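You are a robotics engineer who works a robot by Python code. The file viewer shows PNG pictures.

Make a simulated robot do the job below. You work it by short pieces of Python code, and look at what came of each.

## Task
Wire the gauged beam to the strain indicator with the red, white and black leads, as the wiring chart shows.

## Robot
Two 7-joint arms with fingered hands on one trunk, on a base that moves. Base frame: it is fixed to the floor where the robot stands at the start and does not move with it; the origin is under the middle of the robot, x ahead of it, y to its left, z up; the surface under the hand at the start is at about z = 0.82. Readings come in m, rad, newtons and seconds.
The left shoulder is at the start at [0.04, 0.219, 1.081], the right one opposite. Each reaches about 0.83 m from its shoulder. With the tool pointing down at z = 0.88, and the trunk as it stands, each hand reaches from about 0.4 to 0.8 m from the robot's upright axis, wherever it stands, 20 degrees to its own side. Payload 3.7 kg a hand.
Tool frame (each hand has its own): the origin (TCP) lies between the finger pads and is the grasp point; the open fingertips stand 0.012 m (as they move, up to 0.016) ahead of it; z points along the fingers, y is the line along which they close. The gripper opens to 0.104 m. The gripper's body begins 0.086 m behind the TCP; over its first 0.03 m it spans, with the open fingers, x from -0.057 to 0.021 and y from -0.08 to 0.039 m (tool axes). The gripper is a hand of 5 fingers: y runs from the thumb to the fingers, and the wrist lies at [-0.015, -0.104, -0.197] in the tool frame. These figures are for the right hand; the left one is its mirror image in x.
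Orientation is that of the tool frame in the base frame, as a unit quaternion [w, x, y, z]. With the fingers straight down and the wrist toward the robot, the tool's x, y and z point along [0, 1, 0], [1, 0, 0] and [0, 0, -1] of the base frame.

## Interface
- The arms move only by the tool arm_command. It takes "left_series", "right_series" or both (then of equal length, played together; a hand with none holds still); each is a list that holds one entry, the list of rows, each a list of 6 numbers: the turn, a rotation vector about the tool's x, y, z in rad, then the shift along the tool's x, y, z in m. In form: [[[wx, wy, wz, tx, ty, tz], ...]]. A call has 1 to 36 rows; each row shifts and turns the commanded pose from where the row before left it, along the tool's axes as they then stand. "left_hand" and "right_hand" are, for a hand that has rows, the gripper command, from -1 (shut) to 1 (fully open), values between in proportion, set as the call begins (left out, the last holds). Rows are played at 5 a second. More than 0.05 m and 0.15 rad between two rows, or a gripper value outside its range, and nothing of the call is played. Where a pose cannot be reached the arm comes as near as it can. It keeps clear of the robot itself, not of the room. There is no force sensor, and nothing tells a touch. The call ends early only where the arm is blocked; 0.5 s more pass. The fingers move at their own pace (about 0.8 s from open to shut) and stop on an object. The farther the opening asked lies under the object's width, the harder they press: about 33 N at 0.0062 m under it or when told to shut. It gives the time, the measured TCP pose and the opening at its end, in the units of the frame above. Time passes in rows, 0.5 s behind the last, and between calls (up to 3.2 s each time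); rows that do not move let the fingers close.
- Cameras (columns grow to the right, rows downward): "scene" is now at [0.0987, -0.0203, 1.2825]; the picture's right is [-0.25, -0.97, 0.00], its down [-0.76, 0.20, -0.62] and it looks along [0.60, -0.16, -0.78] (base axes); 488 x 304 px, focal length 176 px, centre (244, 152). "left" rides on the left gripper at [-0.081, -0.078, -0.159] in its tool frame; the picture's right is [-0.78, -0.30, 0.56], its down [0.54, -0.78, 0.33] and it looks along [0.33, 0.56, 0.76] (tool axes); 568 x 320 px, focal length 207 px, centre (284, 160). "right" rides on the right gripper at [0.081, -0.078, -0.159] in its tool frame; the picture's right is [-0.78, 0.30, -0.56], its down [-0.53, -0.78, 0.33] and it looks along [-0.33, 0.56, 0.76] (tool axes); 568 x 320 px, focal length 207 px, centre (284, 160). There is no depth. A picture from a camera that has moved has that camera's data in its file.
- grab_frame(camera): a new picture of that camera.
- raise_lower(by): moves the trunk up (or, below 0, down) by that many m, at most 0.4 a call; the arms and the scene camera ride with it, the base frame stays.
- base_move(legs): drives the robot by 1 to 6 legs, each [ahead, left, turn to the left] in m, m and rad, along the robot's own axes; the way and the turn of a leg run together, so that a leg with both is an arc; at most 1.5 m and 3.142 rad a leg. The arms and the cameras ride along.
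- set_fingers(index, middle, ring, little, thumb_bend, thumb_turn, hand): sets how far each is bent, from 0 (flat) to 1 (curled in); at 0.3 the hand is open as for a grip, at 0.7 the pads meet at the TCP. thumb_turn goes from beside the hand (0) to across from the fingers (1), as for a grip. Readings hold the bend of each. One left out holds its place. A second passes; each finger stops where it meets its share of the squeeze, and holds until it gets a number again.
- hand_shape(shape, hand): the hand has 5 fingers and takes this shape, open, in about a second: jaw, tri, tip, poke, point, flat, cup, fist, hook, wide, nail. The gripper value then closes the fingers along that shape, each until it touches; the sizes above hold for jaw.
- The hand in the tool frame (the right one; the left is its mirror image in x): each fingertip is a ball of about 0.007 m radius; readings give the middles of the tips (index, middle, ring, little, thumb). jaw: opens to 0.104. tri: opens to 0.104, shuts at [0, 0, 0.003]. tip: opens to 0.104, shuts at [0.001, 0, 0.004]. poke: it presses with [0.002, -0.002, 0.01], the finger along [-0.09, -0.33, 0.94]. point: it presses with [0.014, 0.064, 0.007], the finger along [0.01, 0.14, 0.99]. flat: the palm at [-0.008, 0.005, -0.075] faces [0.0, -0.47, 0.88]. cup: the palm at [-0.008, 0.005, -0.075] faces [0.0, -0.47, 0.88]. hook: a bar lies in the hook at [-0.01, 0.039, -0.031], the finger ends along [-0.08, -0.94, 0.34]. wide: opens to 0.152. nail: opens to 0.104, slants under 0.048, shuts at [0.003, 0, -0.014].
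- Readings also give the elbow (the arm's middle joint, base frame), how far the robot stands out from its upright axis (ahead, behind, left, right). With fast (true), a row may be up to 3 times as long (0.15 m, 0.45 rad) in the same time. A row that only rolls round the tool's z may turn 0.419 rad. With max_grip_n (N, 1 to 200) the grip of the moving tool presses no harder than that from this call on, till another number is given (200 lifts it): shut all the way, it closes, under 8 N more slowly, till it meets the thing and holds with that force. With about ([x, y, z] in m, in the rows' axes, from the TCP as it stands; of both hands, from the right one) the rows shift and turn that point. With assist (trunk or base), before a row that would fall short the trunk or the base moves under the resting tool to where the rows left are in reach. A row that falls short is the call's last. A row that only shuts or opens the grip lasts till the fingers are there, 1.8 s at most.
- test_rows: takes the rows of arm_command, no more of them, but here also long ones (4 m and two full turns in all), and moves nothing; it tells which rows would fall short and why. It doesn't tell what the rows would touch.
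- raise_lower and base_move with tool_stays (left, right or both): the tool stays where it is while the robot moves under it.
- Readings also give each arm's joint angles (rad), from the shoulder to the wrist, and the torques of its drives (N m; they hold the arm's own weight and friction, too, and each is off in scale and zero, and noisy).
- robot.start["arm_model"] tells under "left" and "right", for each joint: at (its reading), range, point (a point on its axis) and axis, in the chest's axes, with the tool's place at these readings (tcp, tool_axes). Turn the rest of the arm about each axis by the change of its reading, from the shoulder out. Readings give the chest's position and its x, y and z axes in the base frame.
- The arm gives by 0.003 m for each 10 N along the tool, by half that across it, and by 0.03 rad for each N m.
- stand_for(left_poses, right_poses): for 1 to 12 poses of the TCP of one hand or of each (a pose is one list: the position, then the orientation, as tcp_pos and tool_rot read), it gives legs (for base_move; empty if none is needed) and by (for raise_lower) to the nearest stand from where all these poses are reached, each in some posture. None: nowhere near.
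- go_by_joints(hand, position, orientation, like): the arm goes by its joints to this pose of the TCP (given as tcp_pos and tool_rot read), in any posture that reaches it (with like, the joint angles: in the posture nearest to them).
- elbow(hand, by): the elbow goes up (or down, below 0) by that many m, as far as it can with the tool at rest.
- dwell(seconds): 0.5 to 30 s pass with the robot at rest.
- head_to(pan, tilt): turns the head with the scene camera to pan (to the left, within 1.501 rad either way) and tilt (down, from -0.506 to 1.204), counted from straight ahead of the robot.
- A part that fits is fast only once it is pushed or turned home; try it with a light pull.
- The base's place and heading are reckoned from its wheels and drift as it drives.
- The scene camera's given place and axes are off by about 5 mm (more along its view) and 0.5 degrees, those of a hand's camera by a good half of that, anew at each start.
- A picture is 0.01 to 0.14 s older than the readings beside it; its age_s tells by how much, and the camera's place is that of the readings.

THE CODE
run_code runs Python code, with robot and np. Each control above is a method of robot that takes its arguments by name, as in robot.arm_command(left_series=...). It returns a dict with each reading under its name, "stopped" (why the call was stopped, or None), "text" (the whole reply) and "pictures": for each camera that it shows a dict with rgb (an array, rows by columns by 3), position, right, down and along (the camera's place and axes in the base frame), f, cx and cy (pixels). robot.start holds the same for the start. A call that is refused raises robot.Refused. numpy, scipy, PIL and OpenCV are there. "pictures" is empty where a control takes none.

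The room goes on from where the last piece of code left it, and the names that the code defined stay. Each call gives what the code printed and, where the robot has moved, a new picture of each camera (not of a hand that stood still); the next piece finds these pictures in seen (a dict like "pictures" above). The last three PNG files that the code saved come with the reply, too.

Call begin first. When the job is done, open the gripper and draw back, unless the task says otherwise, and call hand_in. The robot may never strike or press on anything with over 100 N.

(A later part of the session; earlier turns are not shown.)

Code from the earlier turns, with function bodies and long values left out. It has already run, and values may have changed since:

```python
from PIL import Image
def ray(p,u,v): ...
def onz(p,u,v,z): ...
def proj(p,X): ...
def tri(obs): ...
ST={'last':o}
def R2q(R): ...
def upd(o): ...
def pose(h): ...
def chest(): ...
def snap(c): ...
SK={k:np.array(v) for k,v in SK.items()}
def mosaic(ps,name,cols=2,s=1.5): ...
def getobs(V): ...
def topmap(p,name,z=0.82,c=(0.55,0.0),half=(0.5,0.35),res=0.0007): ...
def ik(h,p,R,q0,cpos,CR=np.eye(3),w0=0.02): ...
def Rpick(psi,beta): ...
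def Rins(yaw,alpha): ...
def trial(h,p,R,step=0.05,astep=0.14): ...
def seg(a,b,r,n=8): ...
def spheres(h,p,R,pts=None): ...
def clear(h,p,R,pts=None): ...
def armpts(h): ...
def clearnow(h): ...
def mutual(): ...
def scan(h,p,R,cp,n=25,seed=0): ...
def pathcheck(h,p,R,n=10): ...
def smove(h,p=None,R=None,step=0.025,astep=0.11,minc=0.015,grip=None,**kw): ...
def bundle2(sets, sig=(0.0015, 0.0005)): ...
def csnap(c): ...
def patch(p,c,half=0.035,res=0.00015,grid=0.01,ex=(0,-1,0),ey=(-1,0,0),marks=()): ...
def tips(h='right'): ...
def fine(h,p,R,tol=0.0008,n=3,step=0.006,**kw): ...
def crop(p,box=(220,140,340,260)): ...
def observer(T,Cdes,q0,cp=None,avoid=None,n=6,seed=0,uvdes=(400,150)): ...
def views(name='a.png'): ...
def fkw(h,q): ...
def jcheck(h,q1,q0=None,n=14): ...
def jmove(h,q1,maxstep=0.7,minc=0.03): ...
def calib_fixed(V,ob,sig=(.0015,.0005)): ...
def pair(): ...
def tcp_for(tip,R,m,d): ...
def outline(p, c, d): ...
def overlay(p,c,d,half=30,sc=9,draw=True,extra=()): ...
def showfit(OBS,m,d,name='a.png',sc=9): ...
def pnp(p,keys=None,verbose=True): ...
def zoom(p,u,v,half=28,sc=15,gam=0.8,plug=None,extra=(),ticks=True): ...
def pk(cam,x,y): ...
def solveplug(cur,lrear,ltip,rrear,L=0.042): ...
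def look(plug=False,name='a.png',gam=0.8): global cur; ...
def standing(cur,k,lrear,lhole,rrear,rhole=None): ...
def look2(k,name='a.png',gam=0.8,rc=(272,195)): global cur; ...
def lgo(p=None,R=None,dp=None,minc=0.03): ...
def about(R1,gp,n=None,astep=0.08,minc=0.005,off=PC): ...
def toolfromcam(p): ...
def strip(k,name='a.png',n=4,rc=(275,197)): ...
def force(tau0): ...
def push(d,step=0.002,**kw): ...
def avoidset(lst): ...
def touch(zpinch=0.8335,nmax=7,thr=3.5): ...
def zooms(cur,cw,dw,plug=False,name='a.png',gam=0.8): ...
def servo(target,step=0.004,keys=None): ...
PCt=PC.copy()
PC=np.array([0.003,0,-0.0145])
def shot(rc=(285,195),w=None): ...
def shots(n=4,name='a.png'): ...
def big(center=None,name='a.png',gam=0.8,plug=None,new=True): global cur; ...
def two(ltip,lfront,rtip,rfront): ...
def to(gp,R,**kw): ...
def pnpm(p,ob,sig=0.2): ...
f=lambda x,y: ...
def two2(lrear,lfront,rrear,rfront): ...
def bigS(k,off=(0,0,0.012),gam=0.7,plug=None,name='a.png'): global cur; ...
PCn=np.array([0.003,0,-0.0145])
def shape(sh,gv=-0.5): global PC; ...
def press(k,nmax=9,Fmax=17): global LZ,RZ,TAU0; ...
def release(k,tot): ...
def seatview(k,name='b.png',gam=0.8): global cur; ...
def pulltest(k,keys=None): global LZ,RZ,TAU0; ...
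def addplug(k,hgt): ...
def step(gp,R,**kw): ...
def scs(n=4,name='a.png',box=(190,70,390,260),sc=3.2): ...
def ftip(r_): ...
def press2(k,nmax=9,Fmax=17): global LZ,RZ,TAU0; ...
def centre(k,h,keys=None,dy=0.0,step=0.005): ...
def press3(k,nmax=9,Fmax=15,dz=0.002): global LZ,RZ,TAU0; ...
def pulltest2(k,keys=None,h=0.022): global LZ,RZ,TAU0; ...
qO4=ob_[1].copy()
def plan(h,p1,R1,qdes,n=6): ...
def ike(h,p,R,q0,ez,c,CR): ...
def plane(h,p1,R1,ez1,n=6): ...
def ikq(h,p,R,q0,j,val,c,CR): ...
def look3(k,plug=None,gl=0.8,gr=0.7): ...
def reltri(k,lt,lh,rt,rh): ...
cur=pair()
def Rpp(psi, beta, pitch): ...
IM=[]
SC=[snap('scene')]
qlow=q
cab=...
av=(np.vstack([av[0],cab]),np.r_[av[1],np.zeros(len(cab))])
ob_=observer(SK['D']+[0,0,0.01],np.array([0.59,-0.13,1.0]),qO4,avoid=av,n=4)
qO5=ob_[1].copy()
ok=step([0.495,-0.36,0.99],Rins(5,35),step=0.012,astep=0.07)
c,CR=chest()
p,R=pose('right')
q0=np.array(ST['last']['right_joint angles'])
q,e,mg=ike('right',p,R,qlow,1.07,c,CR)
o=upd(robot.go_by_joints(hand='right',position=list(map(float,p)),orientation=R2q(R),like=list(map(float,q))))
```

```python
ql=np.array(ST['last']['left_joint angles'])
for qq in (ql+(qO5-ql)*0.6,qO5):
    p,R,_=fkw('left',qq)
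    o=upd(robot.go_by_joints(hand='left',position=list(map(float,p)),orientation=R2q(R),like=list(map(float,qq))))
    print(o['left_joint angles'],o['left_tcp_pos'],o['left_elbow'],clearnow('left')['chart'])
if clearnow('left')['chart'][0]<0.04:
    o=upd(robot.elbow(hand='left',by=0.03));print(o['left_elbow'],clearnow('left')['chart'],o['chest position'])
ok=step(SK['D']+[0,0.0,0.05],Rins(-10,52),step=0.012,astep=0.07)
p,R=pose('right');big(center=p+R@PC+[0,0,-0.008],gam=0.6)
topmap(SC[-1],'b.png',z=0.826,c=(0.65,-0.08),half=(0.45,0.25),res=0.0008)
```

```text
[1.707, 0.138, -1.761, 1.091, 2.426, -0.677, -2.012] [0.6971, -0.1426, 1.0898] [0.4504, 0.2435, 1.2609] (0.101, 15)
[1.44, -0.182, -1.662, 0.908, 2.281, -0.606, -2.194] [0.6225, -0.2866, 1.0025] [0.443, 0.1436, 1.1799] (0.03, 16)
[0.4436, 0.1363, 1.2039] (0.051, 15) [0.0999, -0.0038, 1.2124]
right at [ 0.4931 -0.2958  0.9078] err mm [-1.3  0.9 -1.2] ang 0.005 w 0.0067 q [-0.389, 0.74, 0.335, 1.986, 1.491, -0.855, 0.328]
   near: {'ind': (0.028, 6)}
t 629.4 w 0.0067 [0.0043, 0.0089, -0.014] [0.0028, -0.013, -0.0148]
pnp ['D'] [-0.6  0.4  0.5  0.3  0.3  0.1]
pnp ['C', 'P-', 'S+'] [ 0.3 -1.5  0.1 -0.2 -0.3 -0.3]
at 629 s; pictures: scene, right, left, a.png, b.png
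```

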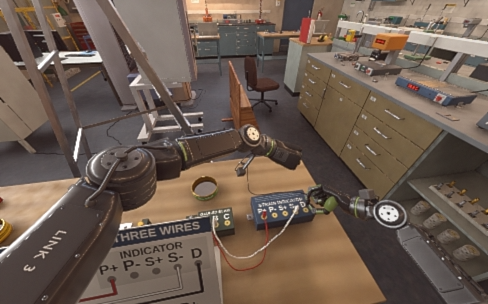

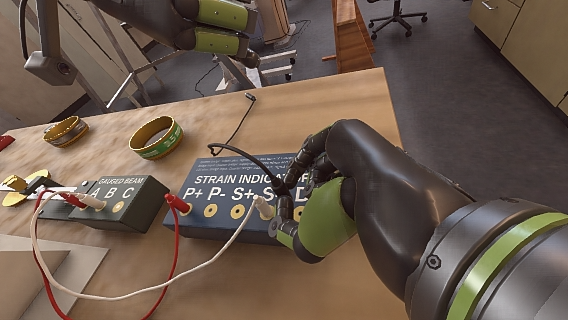

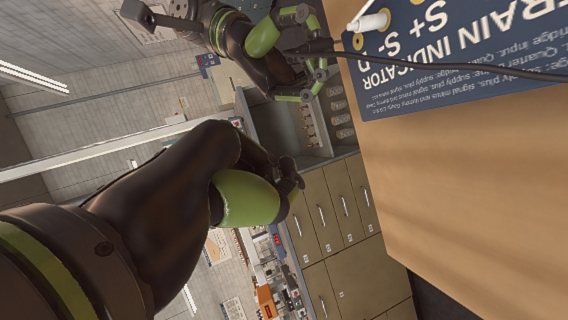

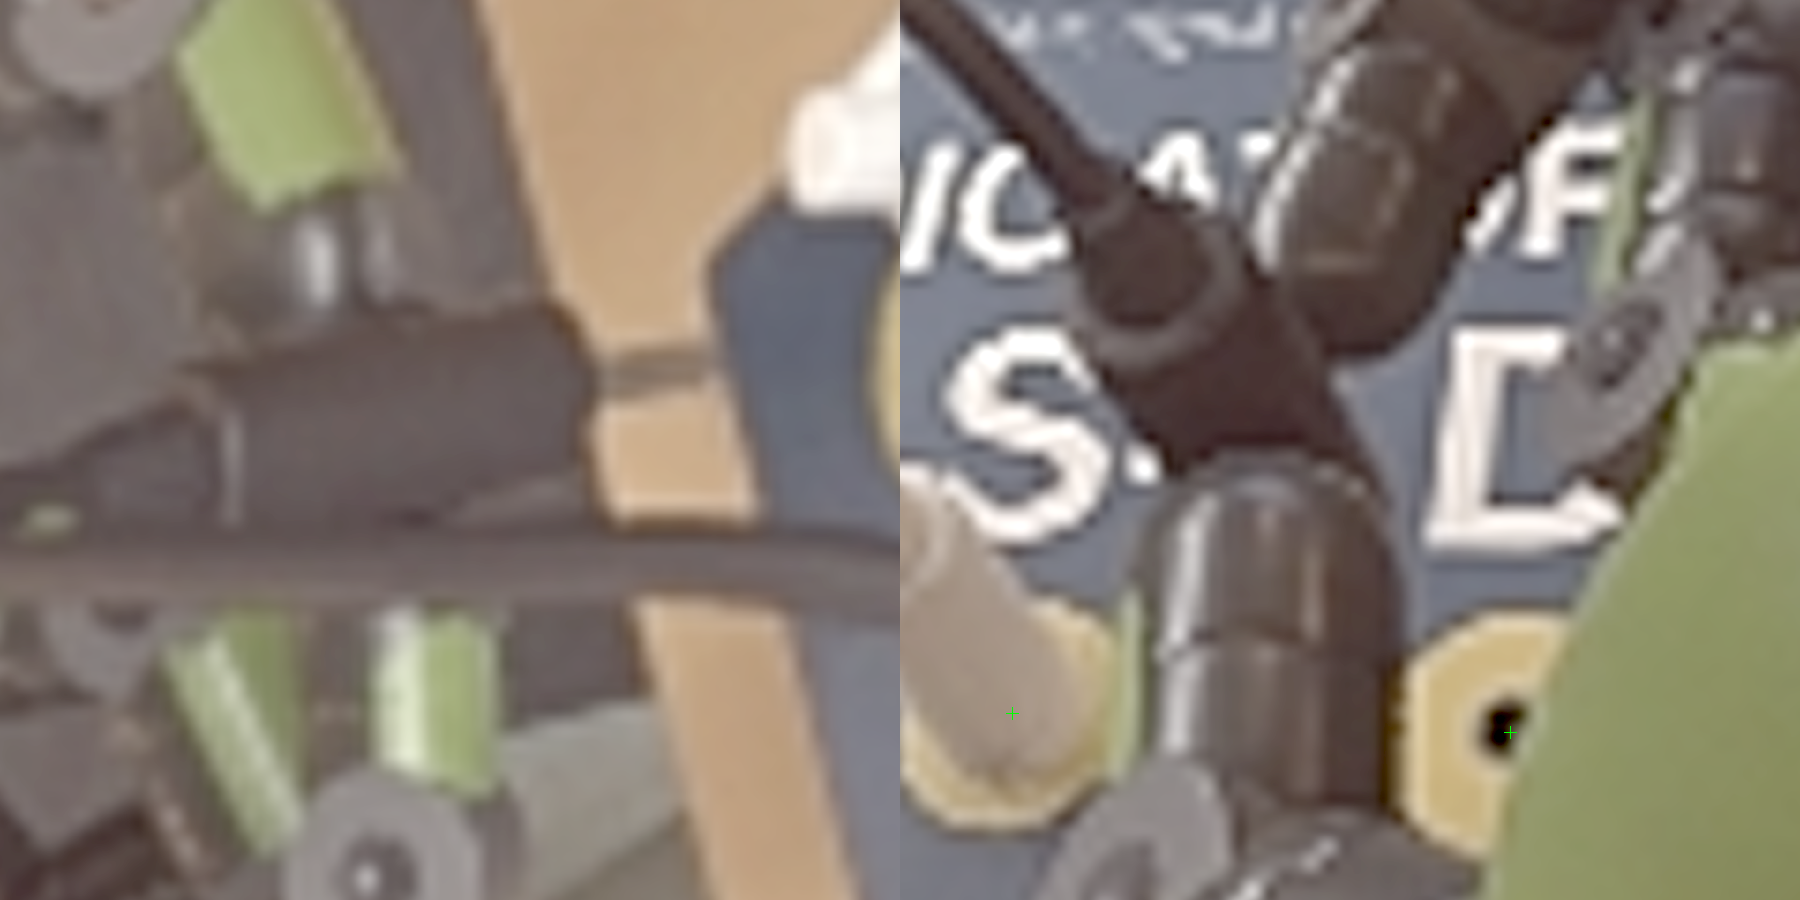

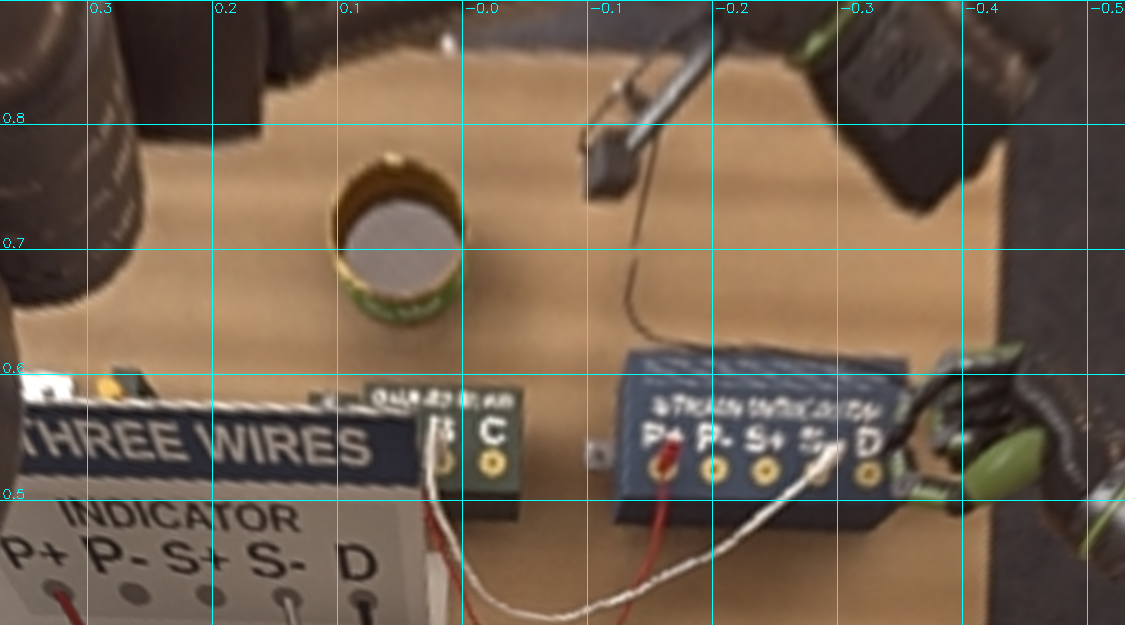

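```python
print(onz(cur['r'],250.5,97,0.826))
c_,d_,T_=solveplug(cur,pk('l',205,465),pk('l',725,365),pk('r',1155,285))
p,R=toolfromcam(cur['r']);print('tool',R.T@(c_-p),R.T@d_, 'tip-SK',T_-SK['D'])
big(center=p+R@PC+[0,0,-0.008],gam=0.6,plug=(c_,d_),new=False)
Image.fromarray(patch(cur['r'],[0.78,-0.15,0.826],half=0.1,res=0.00025,grid=0.02)).save('b.png')
```

```text
[ 0.8093 -0.1483  0.826 ]
rear [ 0.4905 -0.2997  0.9327] [array([ 0., -0.]), array([ 0., -0.])] tip [ 0.4902 -0.3032  0.8908] dir [-0.0066 -0.083  -0.9965] tilt deg 4.773387340701284
tool [ 0.0052 -0.0016 -0.0106] [-0.8392  0.0094  0.5437] tip-SK [-0.0025  0.003   0.0206]
at 629 s; pictures: a.png, b.png
```

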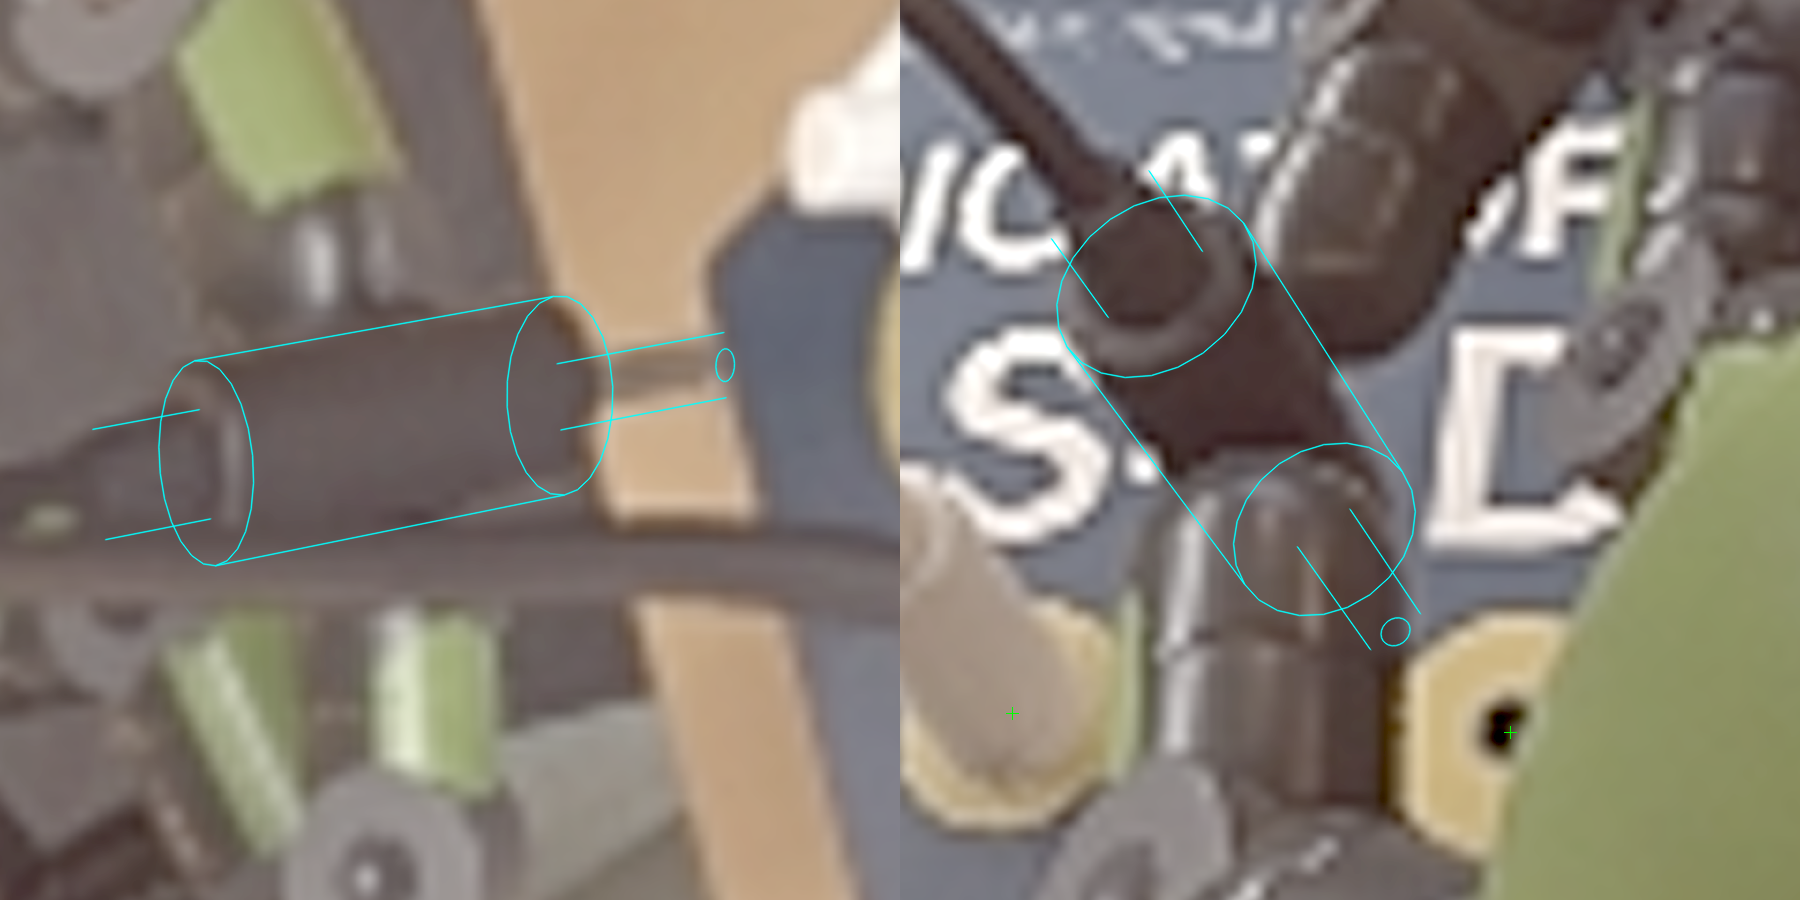

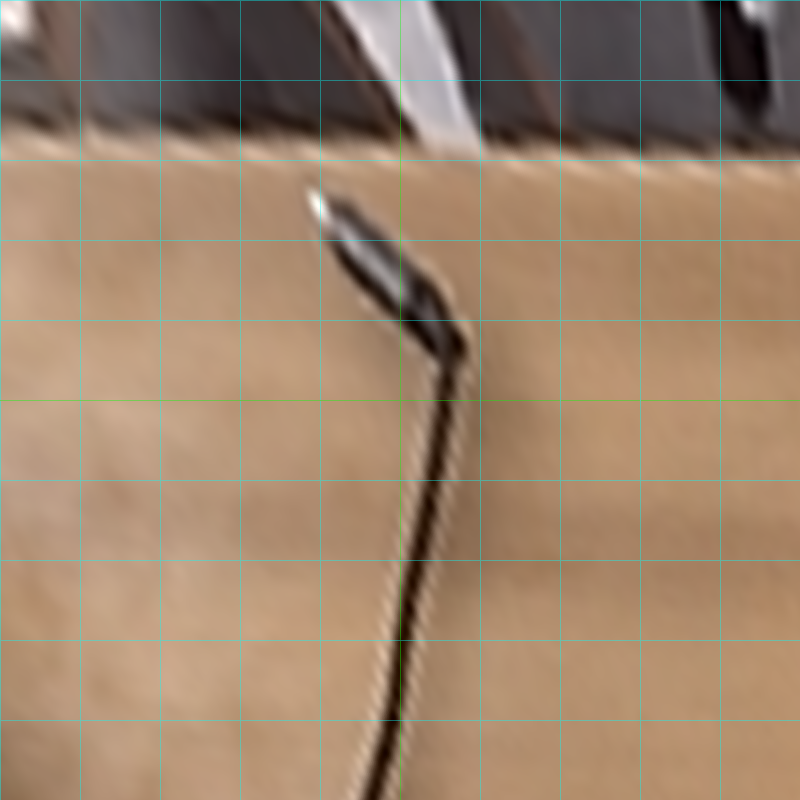

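```python
for yaw in (-25,-10,10):
    print(yaw,[(al,clear('right',SK['D']+[0,0,0.0224]-Rins(yaw,al)@PC,Rins(yaw,al))['ind']) for al in (44,48,52,56)])
mT=R.T@(c_-p);dT=np.array([-0.82,0.0,0.572])
def freeplug(r_,c=(0.80,-0.15)):
    return patch(r_,[c[0],c[1],0.826],half=0.06,res=0.00025,grid=0.02)
FP=[freeplug(cur['r'])]
Ri=Rins(-10,48)
p0,R0=pose('right');off=p-p0
ok=smove('right',tcp_for(SK['D']+[0,0,0.008],Ri,mT,dT)-off,Ri,step=0.004,astep=0.03,minc=0.004)
cur=pair();cur['r']=pnp(cur['r']);FP.append(freeplug(cur['r']));mosaic(FP,'b.png',2,1)
look3('D',gl=0.55,gr=0.55)
```

```text
-25 [(44, (0.011, 7)), (48, (0.009, 7)), (52, (0.007, 7)), (56, (0.005, 7))]
-10 [(44, (0.01, 7)), (48, (0.008, 7)), (52, (0.006, 7)), (56, (0.004, 7))]
10 [(44, (0.009, 7)), (48, (0.007, 7)), (52, (0.004, 7)), (56, (0.002, 7))]
right at [ 0.4955 -0.2997  0.8951] err mm [-0.4 -1.2  0.3] ang 0.0033 w 0.0067 q [-0.379, 0.761, 0.3, 1.984, 1.405, -0.846, 0.354]
   near: {'ind': (0.022, 7)}
pnp ['C', 'P-', 'S+'] [ 2.1 -0.6  0.3  0.  -1.1  0. ]
at 631 s; pictures: scene, right, b.png, a.png
```

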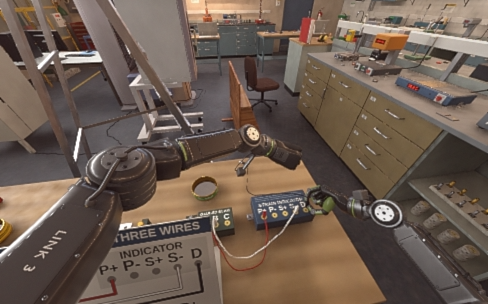

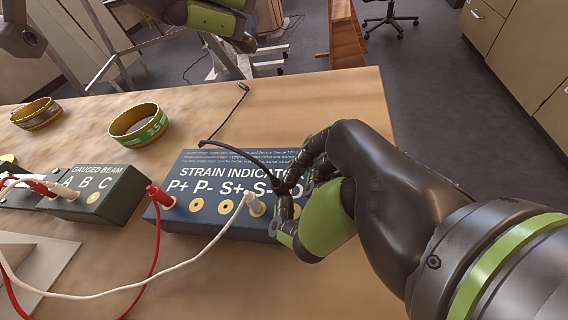

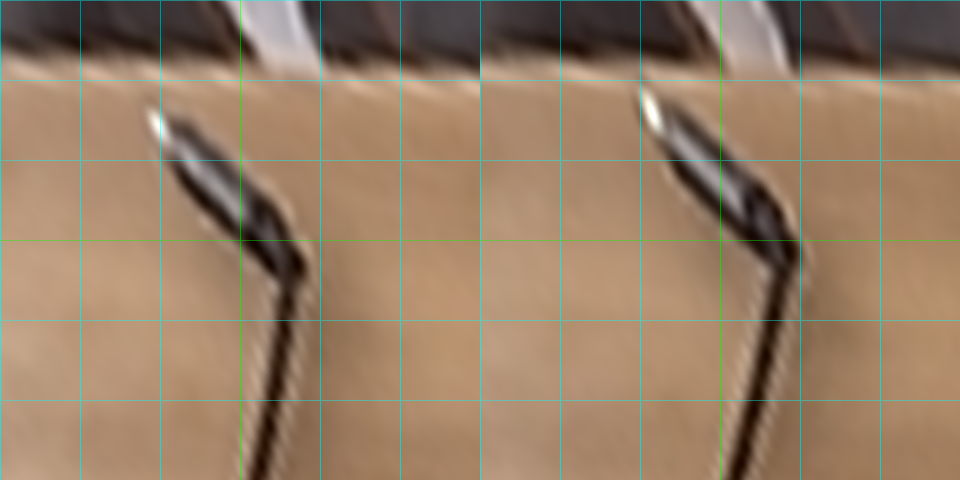

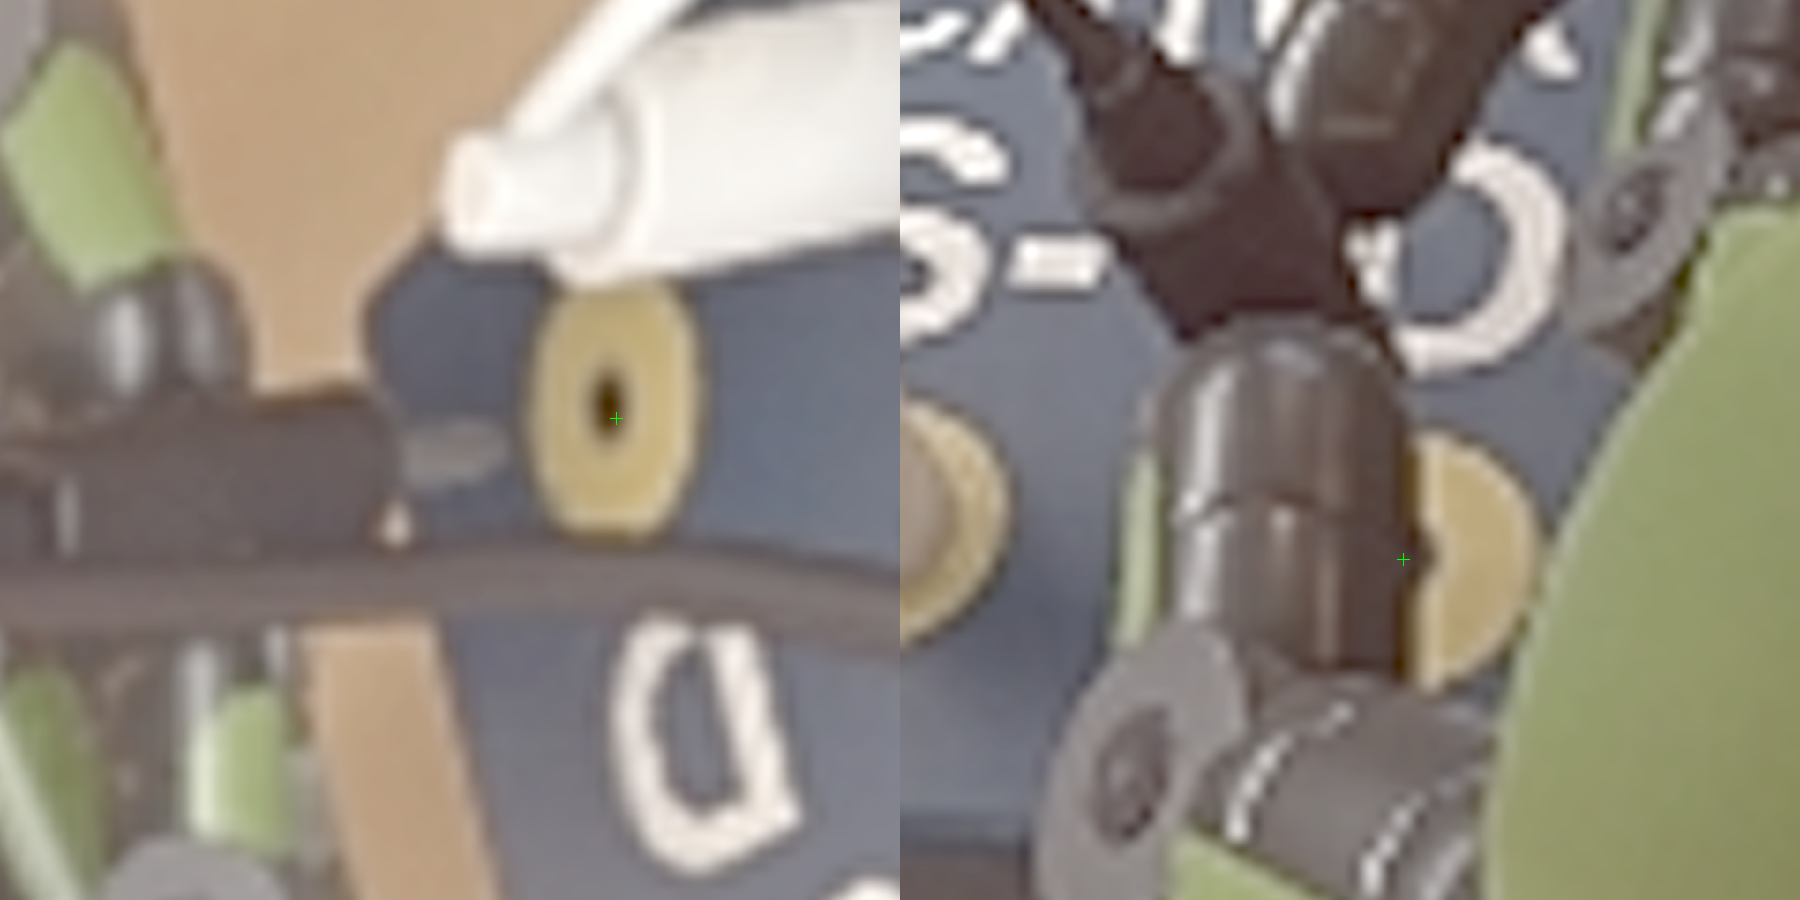

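```python
cur['l']=pnpm(cur['l'],[('D',pk('l',609,405))])
def solve2(lrear,ltip,rrear,ang):
    Pr,e=tri([(cur['l'],*pk('l',*lrear)),(cur['r'],*pk('r',*rrear))])
    u=pk('r',*rrear);o1,d1=ray(cur['r'],*u);_,d2=ray(cur['r'],*(u+20*np.array([np.sin(np.radians(ang)),np.cos(np.radians(ang))])))
    n=np.cross(d1,d2);o,dv=ray(cur['l'],*pk('l',*ltip));T=o+dv*((o1-o)@n)/(dv@n)
    L=np.linalg.norm(T-Pr);d=(T-Pr)/L;print('rear',Pr,e,'tip',T,'L',round(L,4),'dir',d);return T-0.028*d,d,T
c_,d_,T_=solve2((38,530),(508,445),(1168,142),31.6);print(T_-SK['D'])
c2,d2,T2=solveplug(cur,pk('l',38,530),pk('l',508,445),pk('r',1168,142));print(T2-SK['D'])
look3('D',plug=(c_,d_),gl=0.55,gr=0.55)
```

```text
pnpm [-0.7  0.4  0.5  0.5  0.6  0.2] [0.02 0.03]
rear [ 0.4946 -0.301   0.9199] [array([-0.1,  0.3]), array([-0.2,  0.3])] tip [ 0.4939 -0.3059  0.8794] L 0.0408 dir [-0.0154 -0.121  -0.9925]
[0.0012 0.0003 0.0091]
rear [ 0.4946 -0.301   0.9199] [array([-0.1,  0.3]), array([-0.2,  0.3])] tip [ 0.4935 -0.3072  0.8784] dir [-0.0264 -0.1486 -0.9885] tilt deg 8.683714600107919
[ 0.0007 -0.001   0.0081]
at 631 s; pictures: a.png
```

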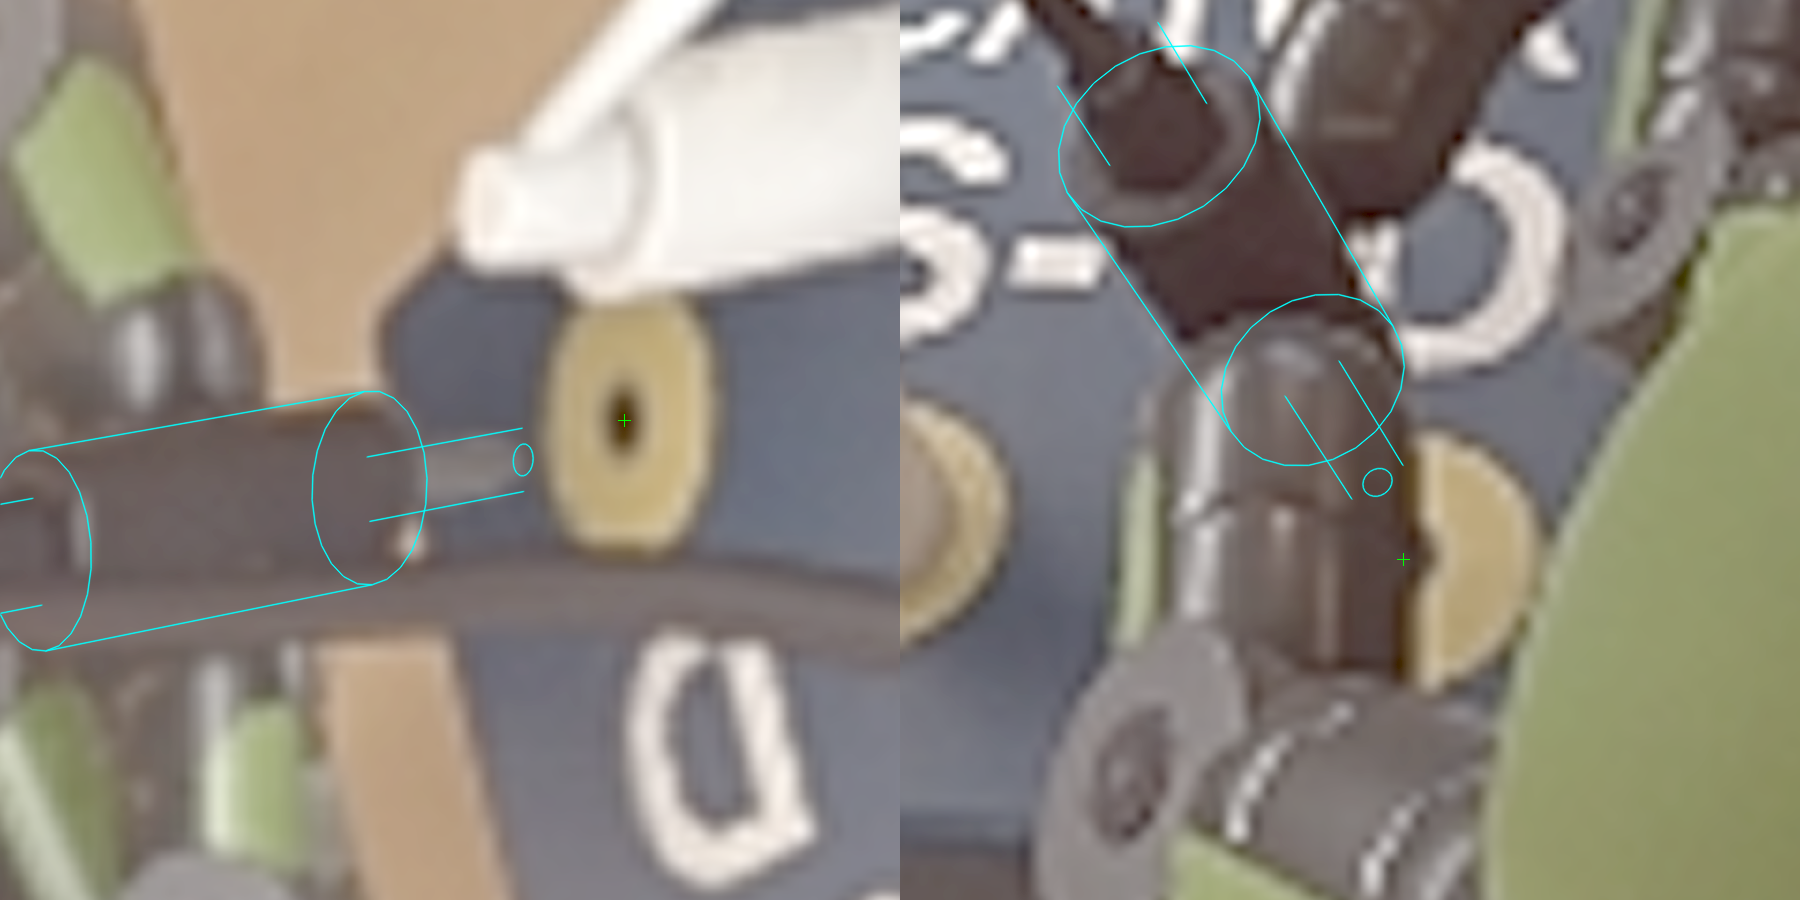

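```python
TAU0=np.array(ST['last']['right_joint torques']);LZ=[csnap('left')];RZ=[csnap('right')]
push([-0.001,0,-0.0068],step=0.003)
TAU0=np.array(ST['last']['right_joint torques'])
push([0,0,-0.002]);push([0,0,-0.002])
def stripg(k,n=4,rc=(283,197),gam=0.55,name='a.png'):
    u,v=proj(LZ[0],SK[k]+[0,0,0.014])
    mosaic([zoom(p,u,v,half=28,sc=8,gam=gam)[0] for p in LZ[-n:]]+[zoom(p,*rc,half=28,sc=8,gam=gam)[0] for p in RZ[-n:]],name,len(LZ[-n:]),1)
stripg('D');FP.append(freeplug(pnp(RZ[-1],verbose=False)));mosaic(FP[-3:],'b.png',3,1)
```

```text
right at [ 0.4956 -0.3001  0.8895] moved mm [ 0.1 -0.4 -5.6] w 0.0067
   t 631.6 F [-1.1 -0.9  1.6] [0.0043, 0.0089, -0.014] [0.0028, -0.013, -0.0148]
right at [ 0.4963 -0.2989  0.8873] moved mm [ 0.7  1.2 -2.2] w 0.0067
   t 632.3 F [ 1.   0.9 -1.3] [0.0043, 0.0089, -0.014] [0.0028, -0.013, -0.0148]
right at [ 0.4956 -0.2996  0.8856] moved mm [-0.7 -0.7 -1.7] w 0.0067
   t 633.0 F [ 1.1  0.8 -1.2] [0.0043, 0.0089, -0.014] [0.0028, -0.013, -0.0148]
at 633 s; pictures: scene, right, a.png, b.png
```

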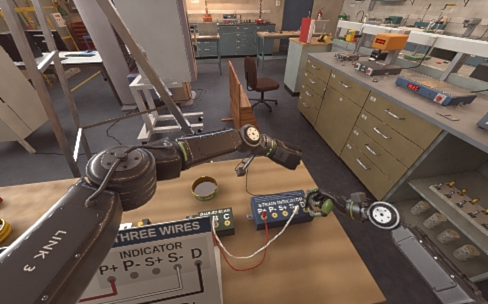

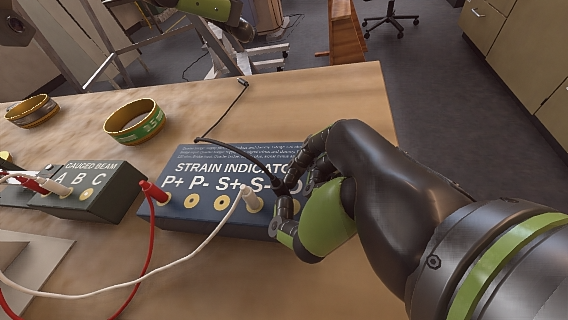

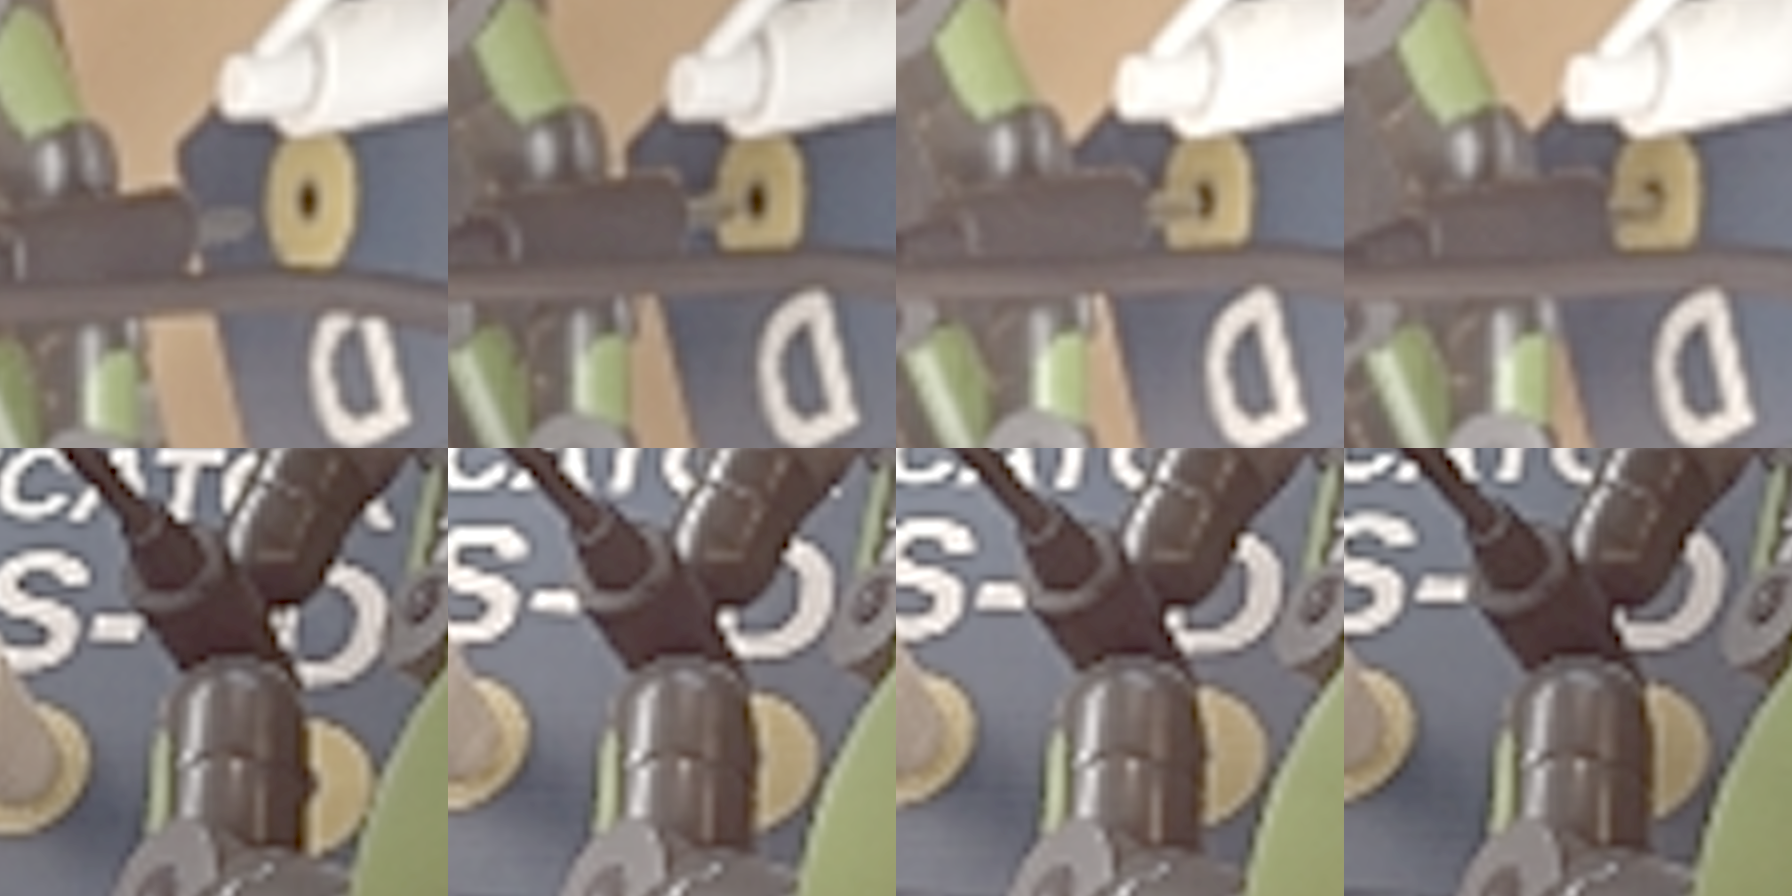

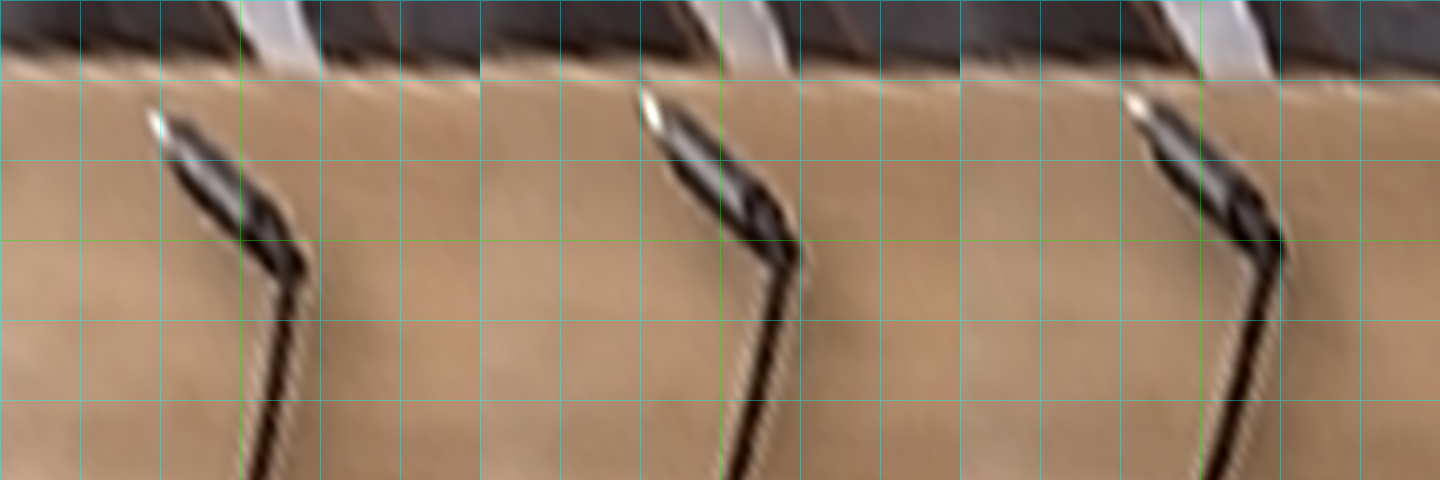

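```python
for i in range(5):
    push([-0.0002,-0.001,-0.002] if i<3 else [0,0,-0.0015])
    if force(TAU0)[2]<-4.8: break
stripg('D');FP.append(freeplug(pnp(RZ[-1],verbose=False)));mosaic(FP[-3:],'b.png',3,1)
```

```text
right at [ 0.4955 -0.3015  0.8821] moved mm [-0.1 -1.9 -3.5] w 0.0066
   t 633.7 F [-0.2 -0.2 -0.7] [0.0043, 0.0089, -0.014] [0.0028, -0.013, -0.0148]
right at [ 0.4966 -0.3029  0.8817] moved mm [ 1.1 -1.4 -0.4] w 0.0066
   t 634.3 F [-0.6 -0.7 -1.1] [0.0043, 0.0089, -0.014] [0.0028, -0.013, -0.0148]
right at [ 0.4952 -0.3026  0.8794] moved mm [-1.4  0.3 -2.3] w 0.0069
   t 635.2 F [ 2.   1.2 -4.2] [0.0043, 0.0089, -0.014] [0.0028, -0.013, -0.0148]
right at [ 0.4953 -0.3024  0.8786] moved mm [ 0.1  0.2 -0.8] w 0.0063
   t 635.8 F [ 0.   0.7 -3.3] [0.0043, 0.0089, -0.014] [0.0028, -0.013, -0.0148]
right at [ 0.4959 -0.3033  0.8766] moved mm [ 0.6 -0.9 -2. ] w 0.0062
   t 636.5 F [ 0.5  1.6 -3.1] [0.0043, 0.0089, -0.014] [0.0028, -0.013, -0.0148]
at 637 s; pictures: scene, right, a.png, b.png
```

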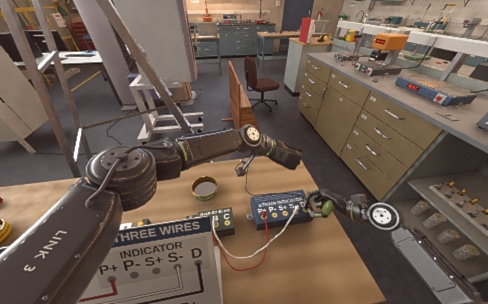

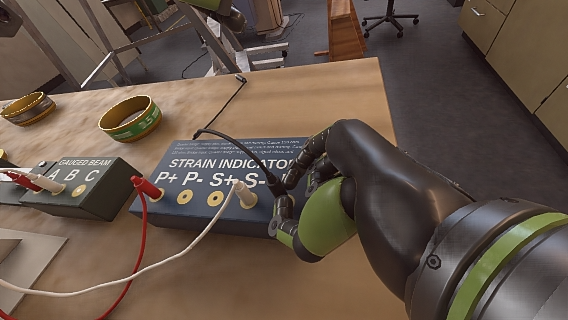

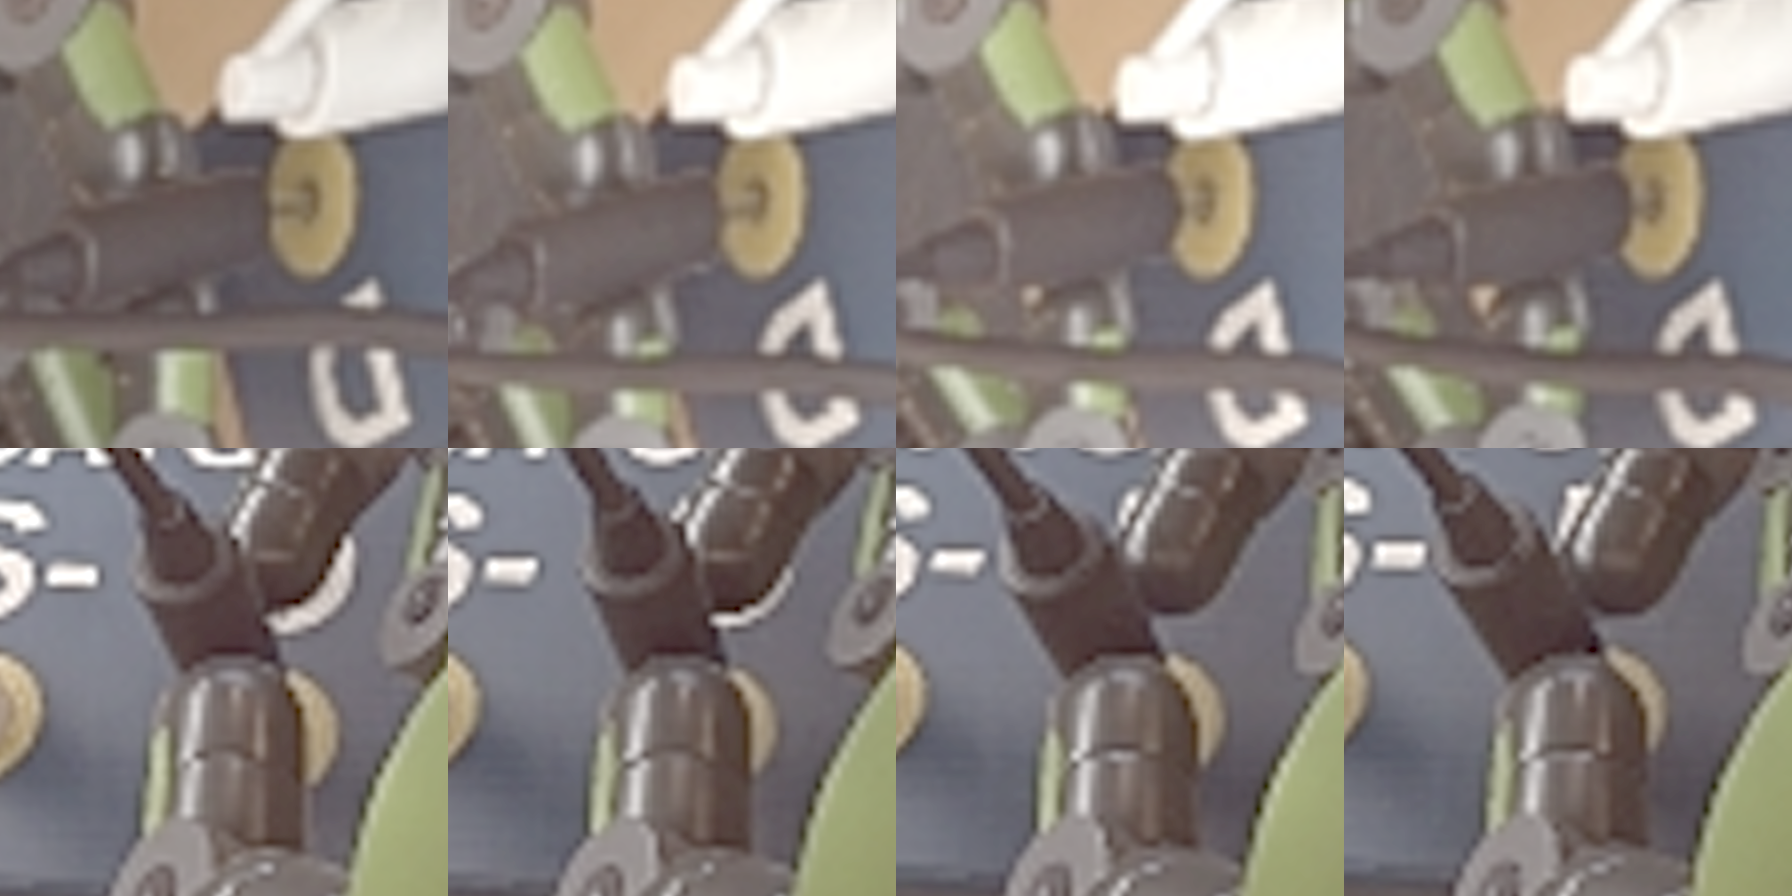

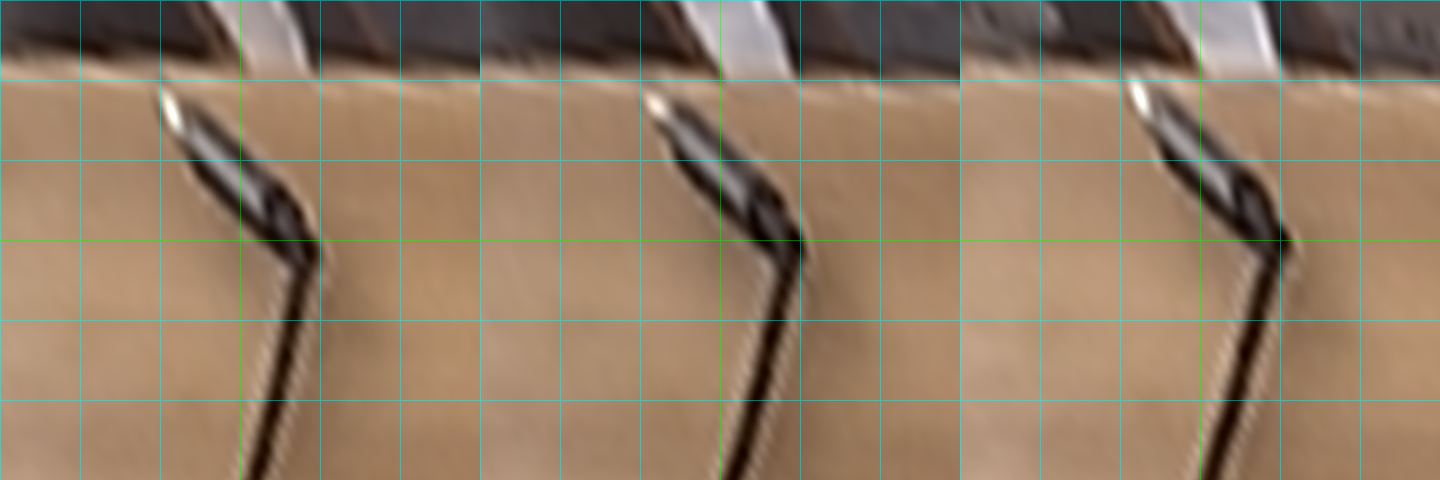

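```python
cur=pair();cur['r']=pnp(cur['r']);look3('D',gl=0.5,gr=0.5)
```

```text
pnp ['C', 'P-', 'S+'] [ 1.8 -1.   0.2 -0.1 -1.1 -0.1]
at 637 s; pictures: a.png
```

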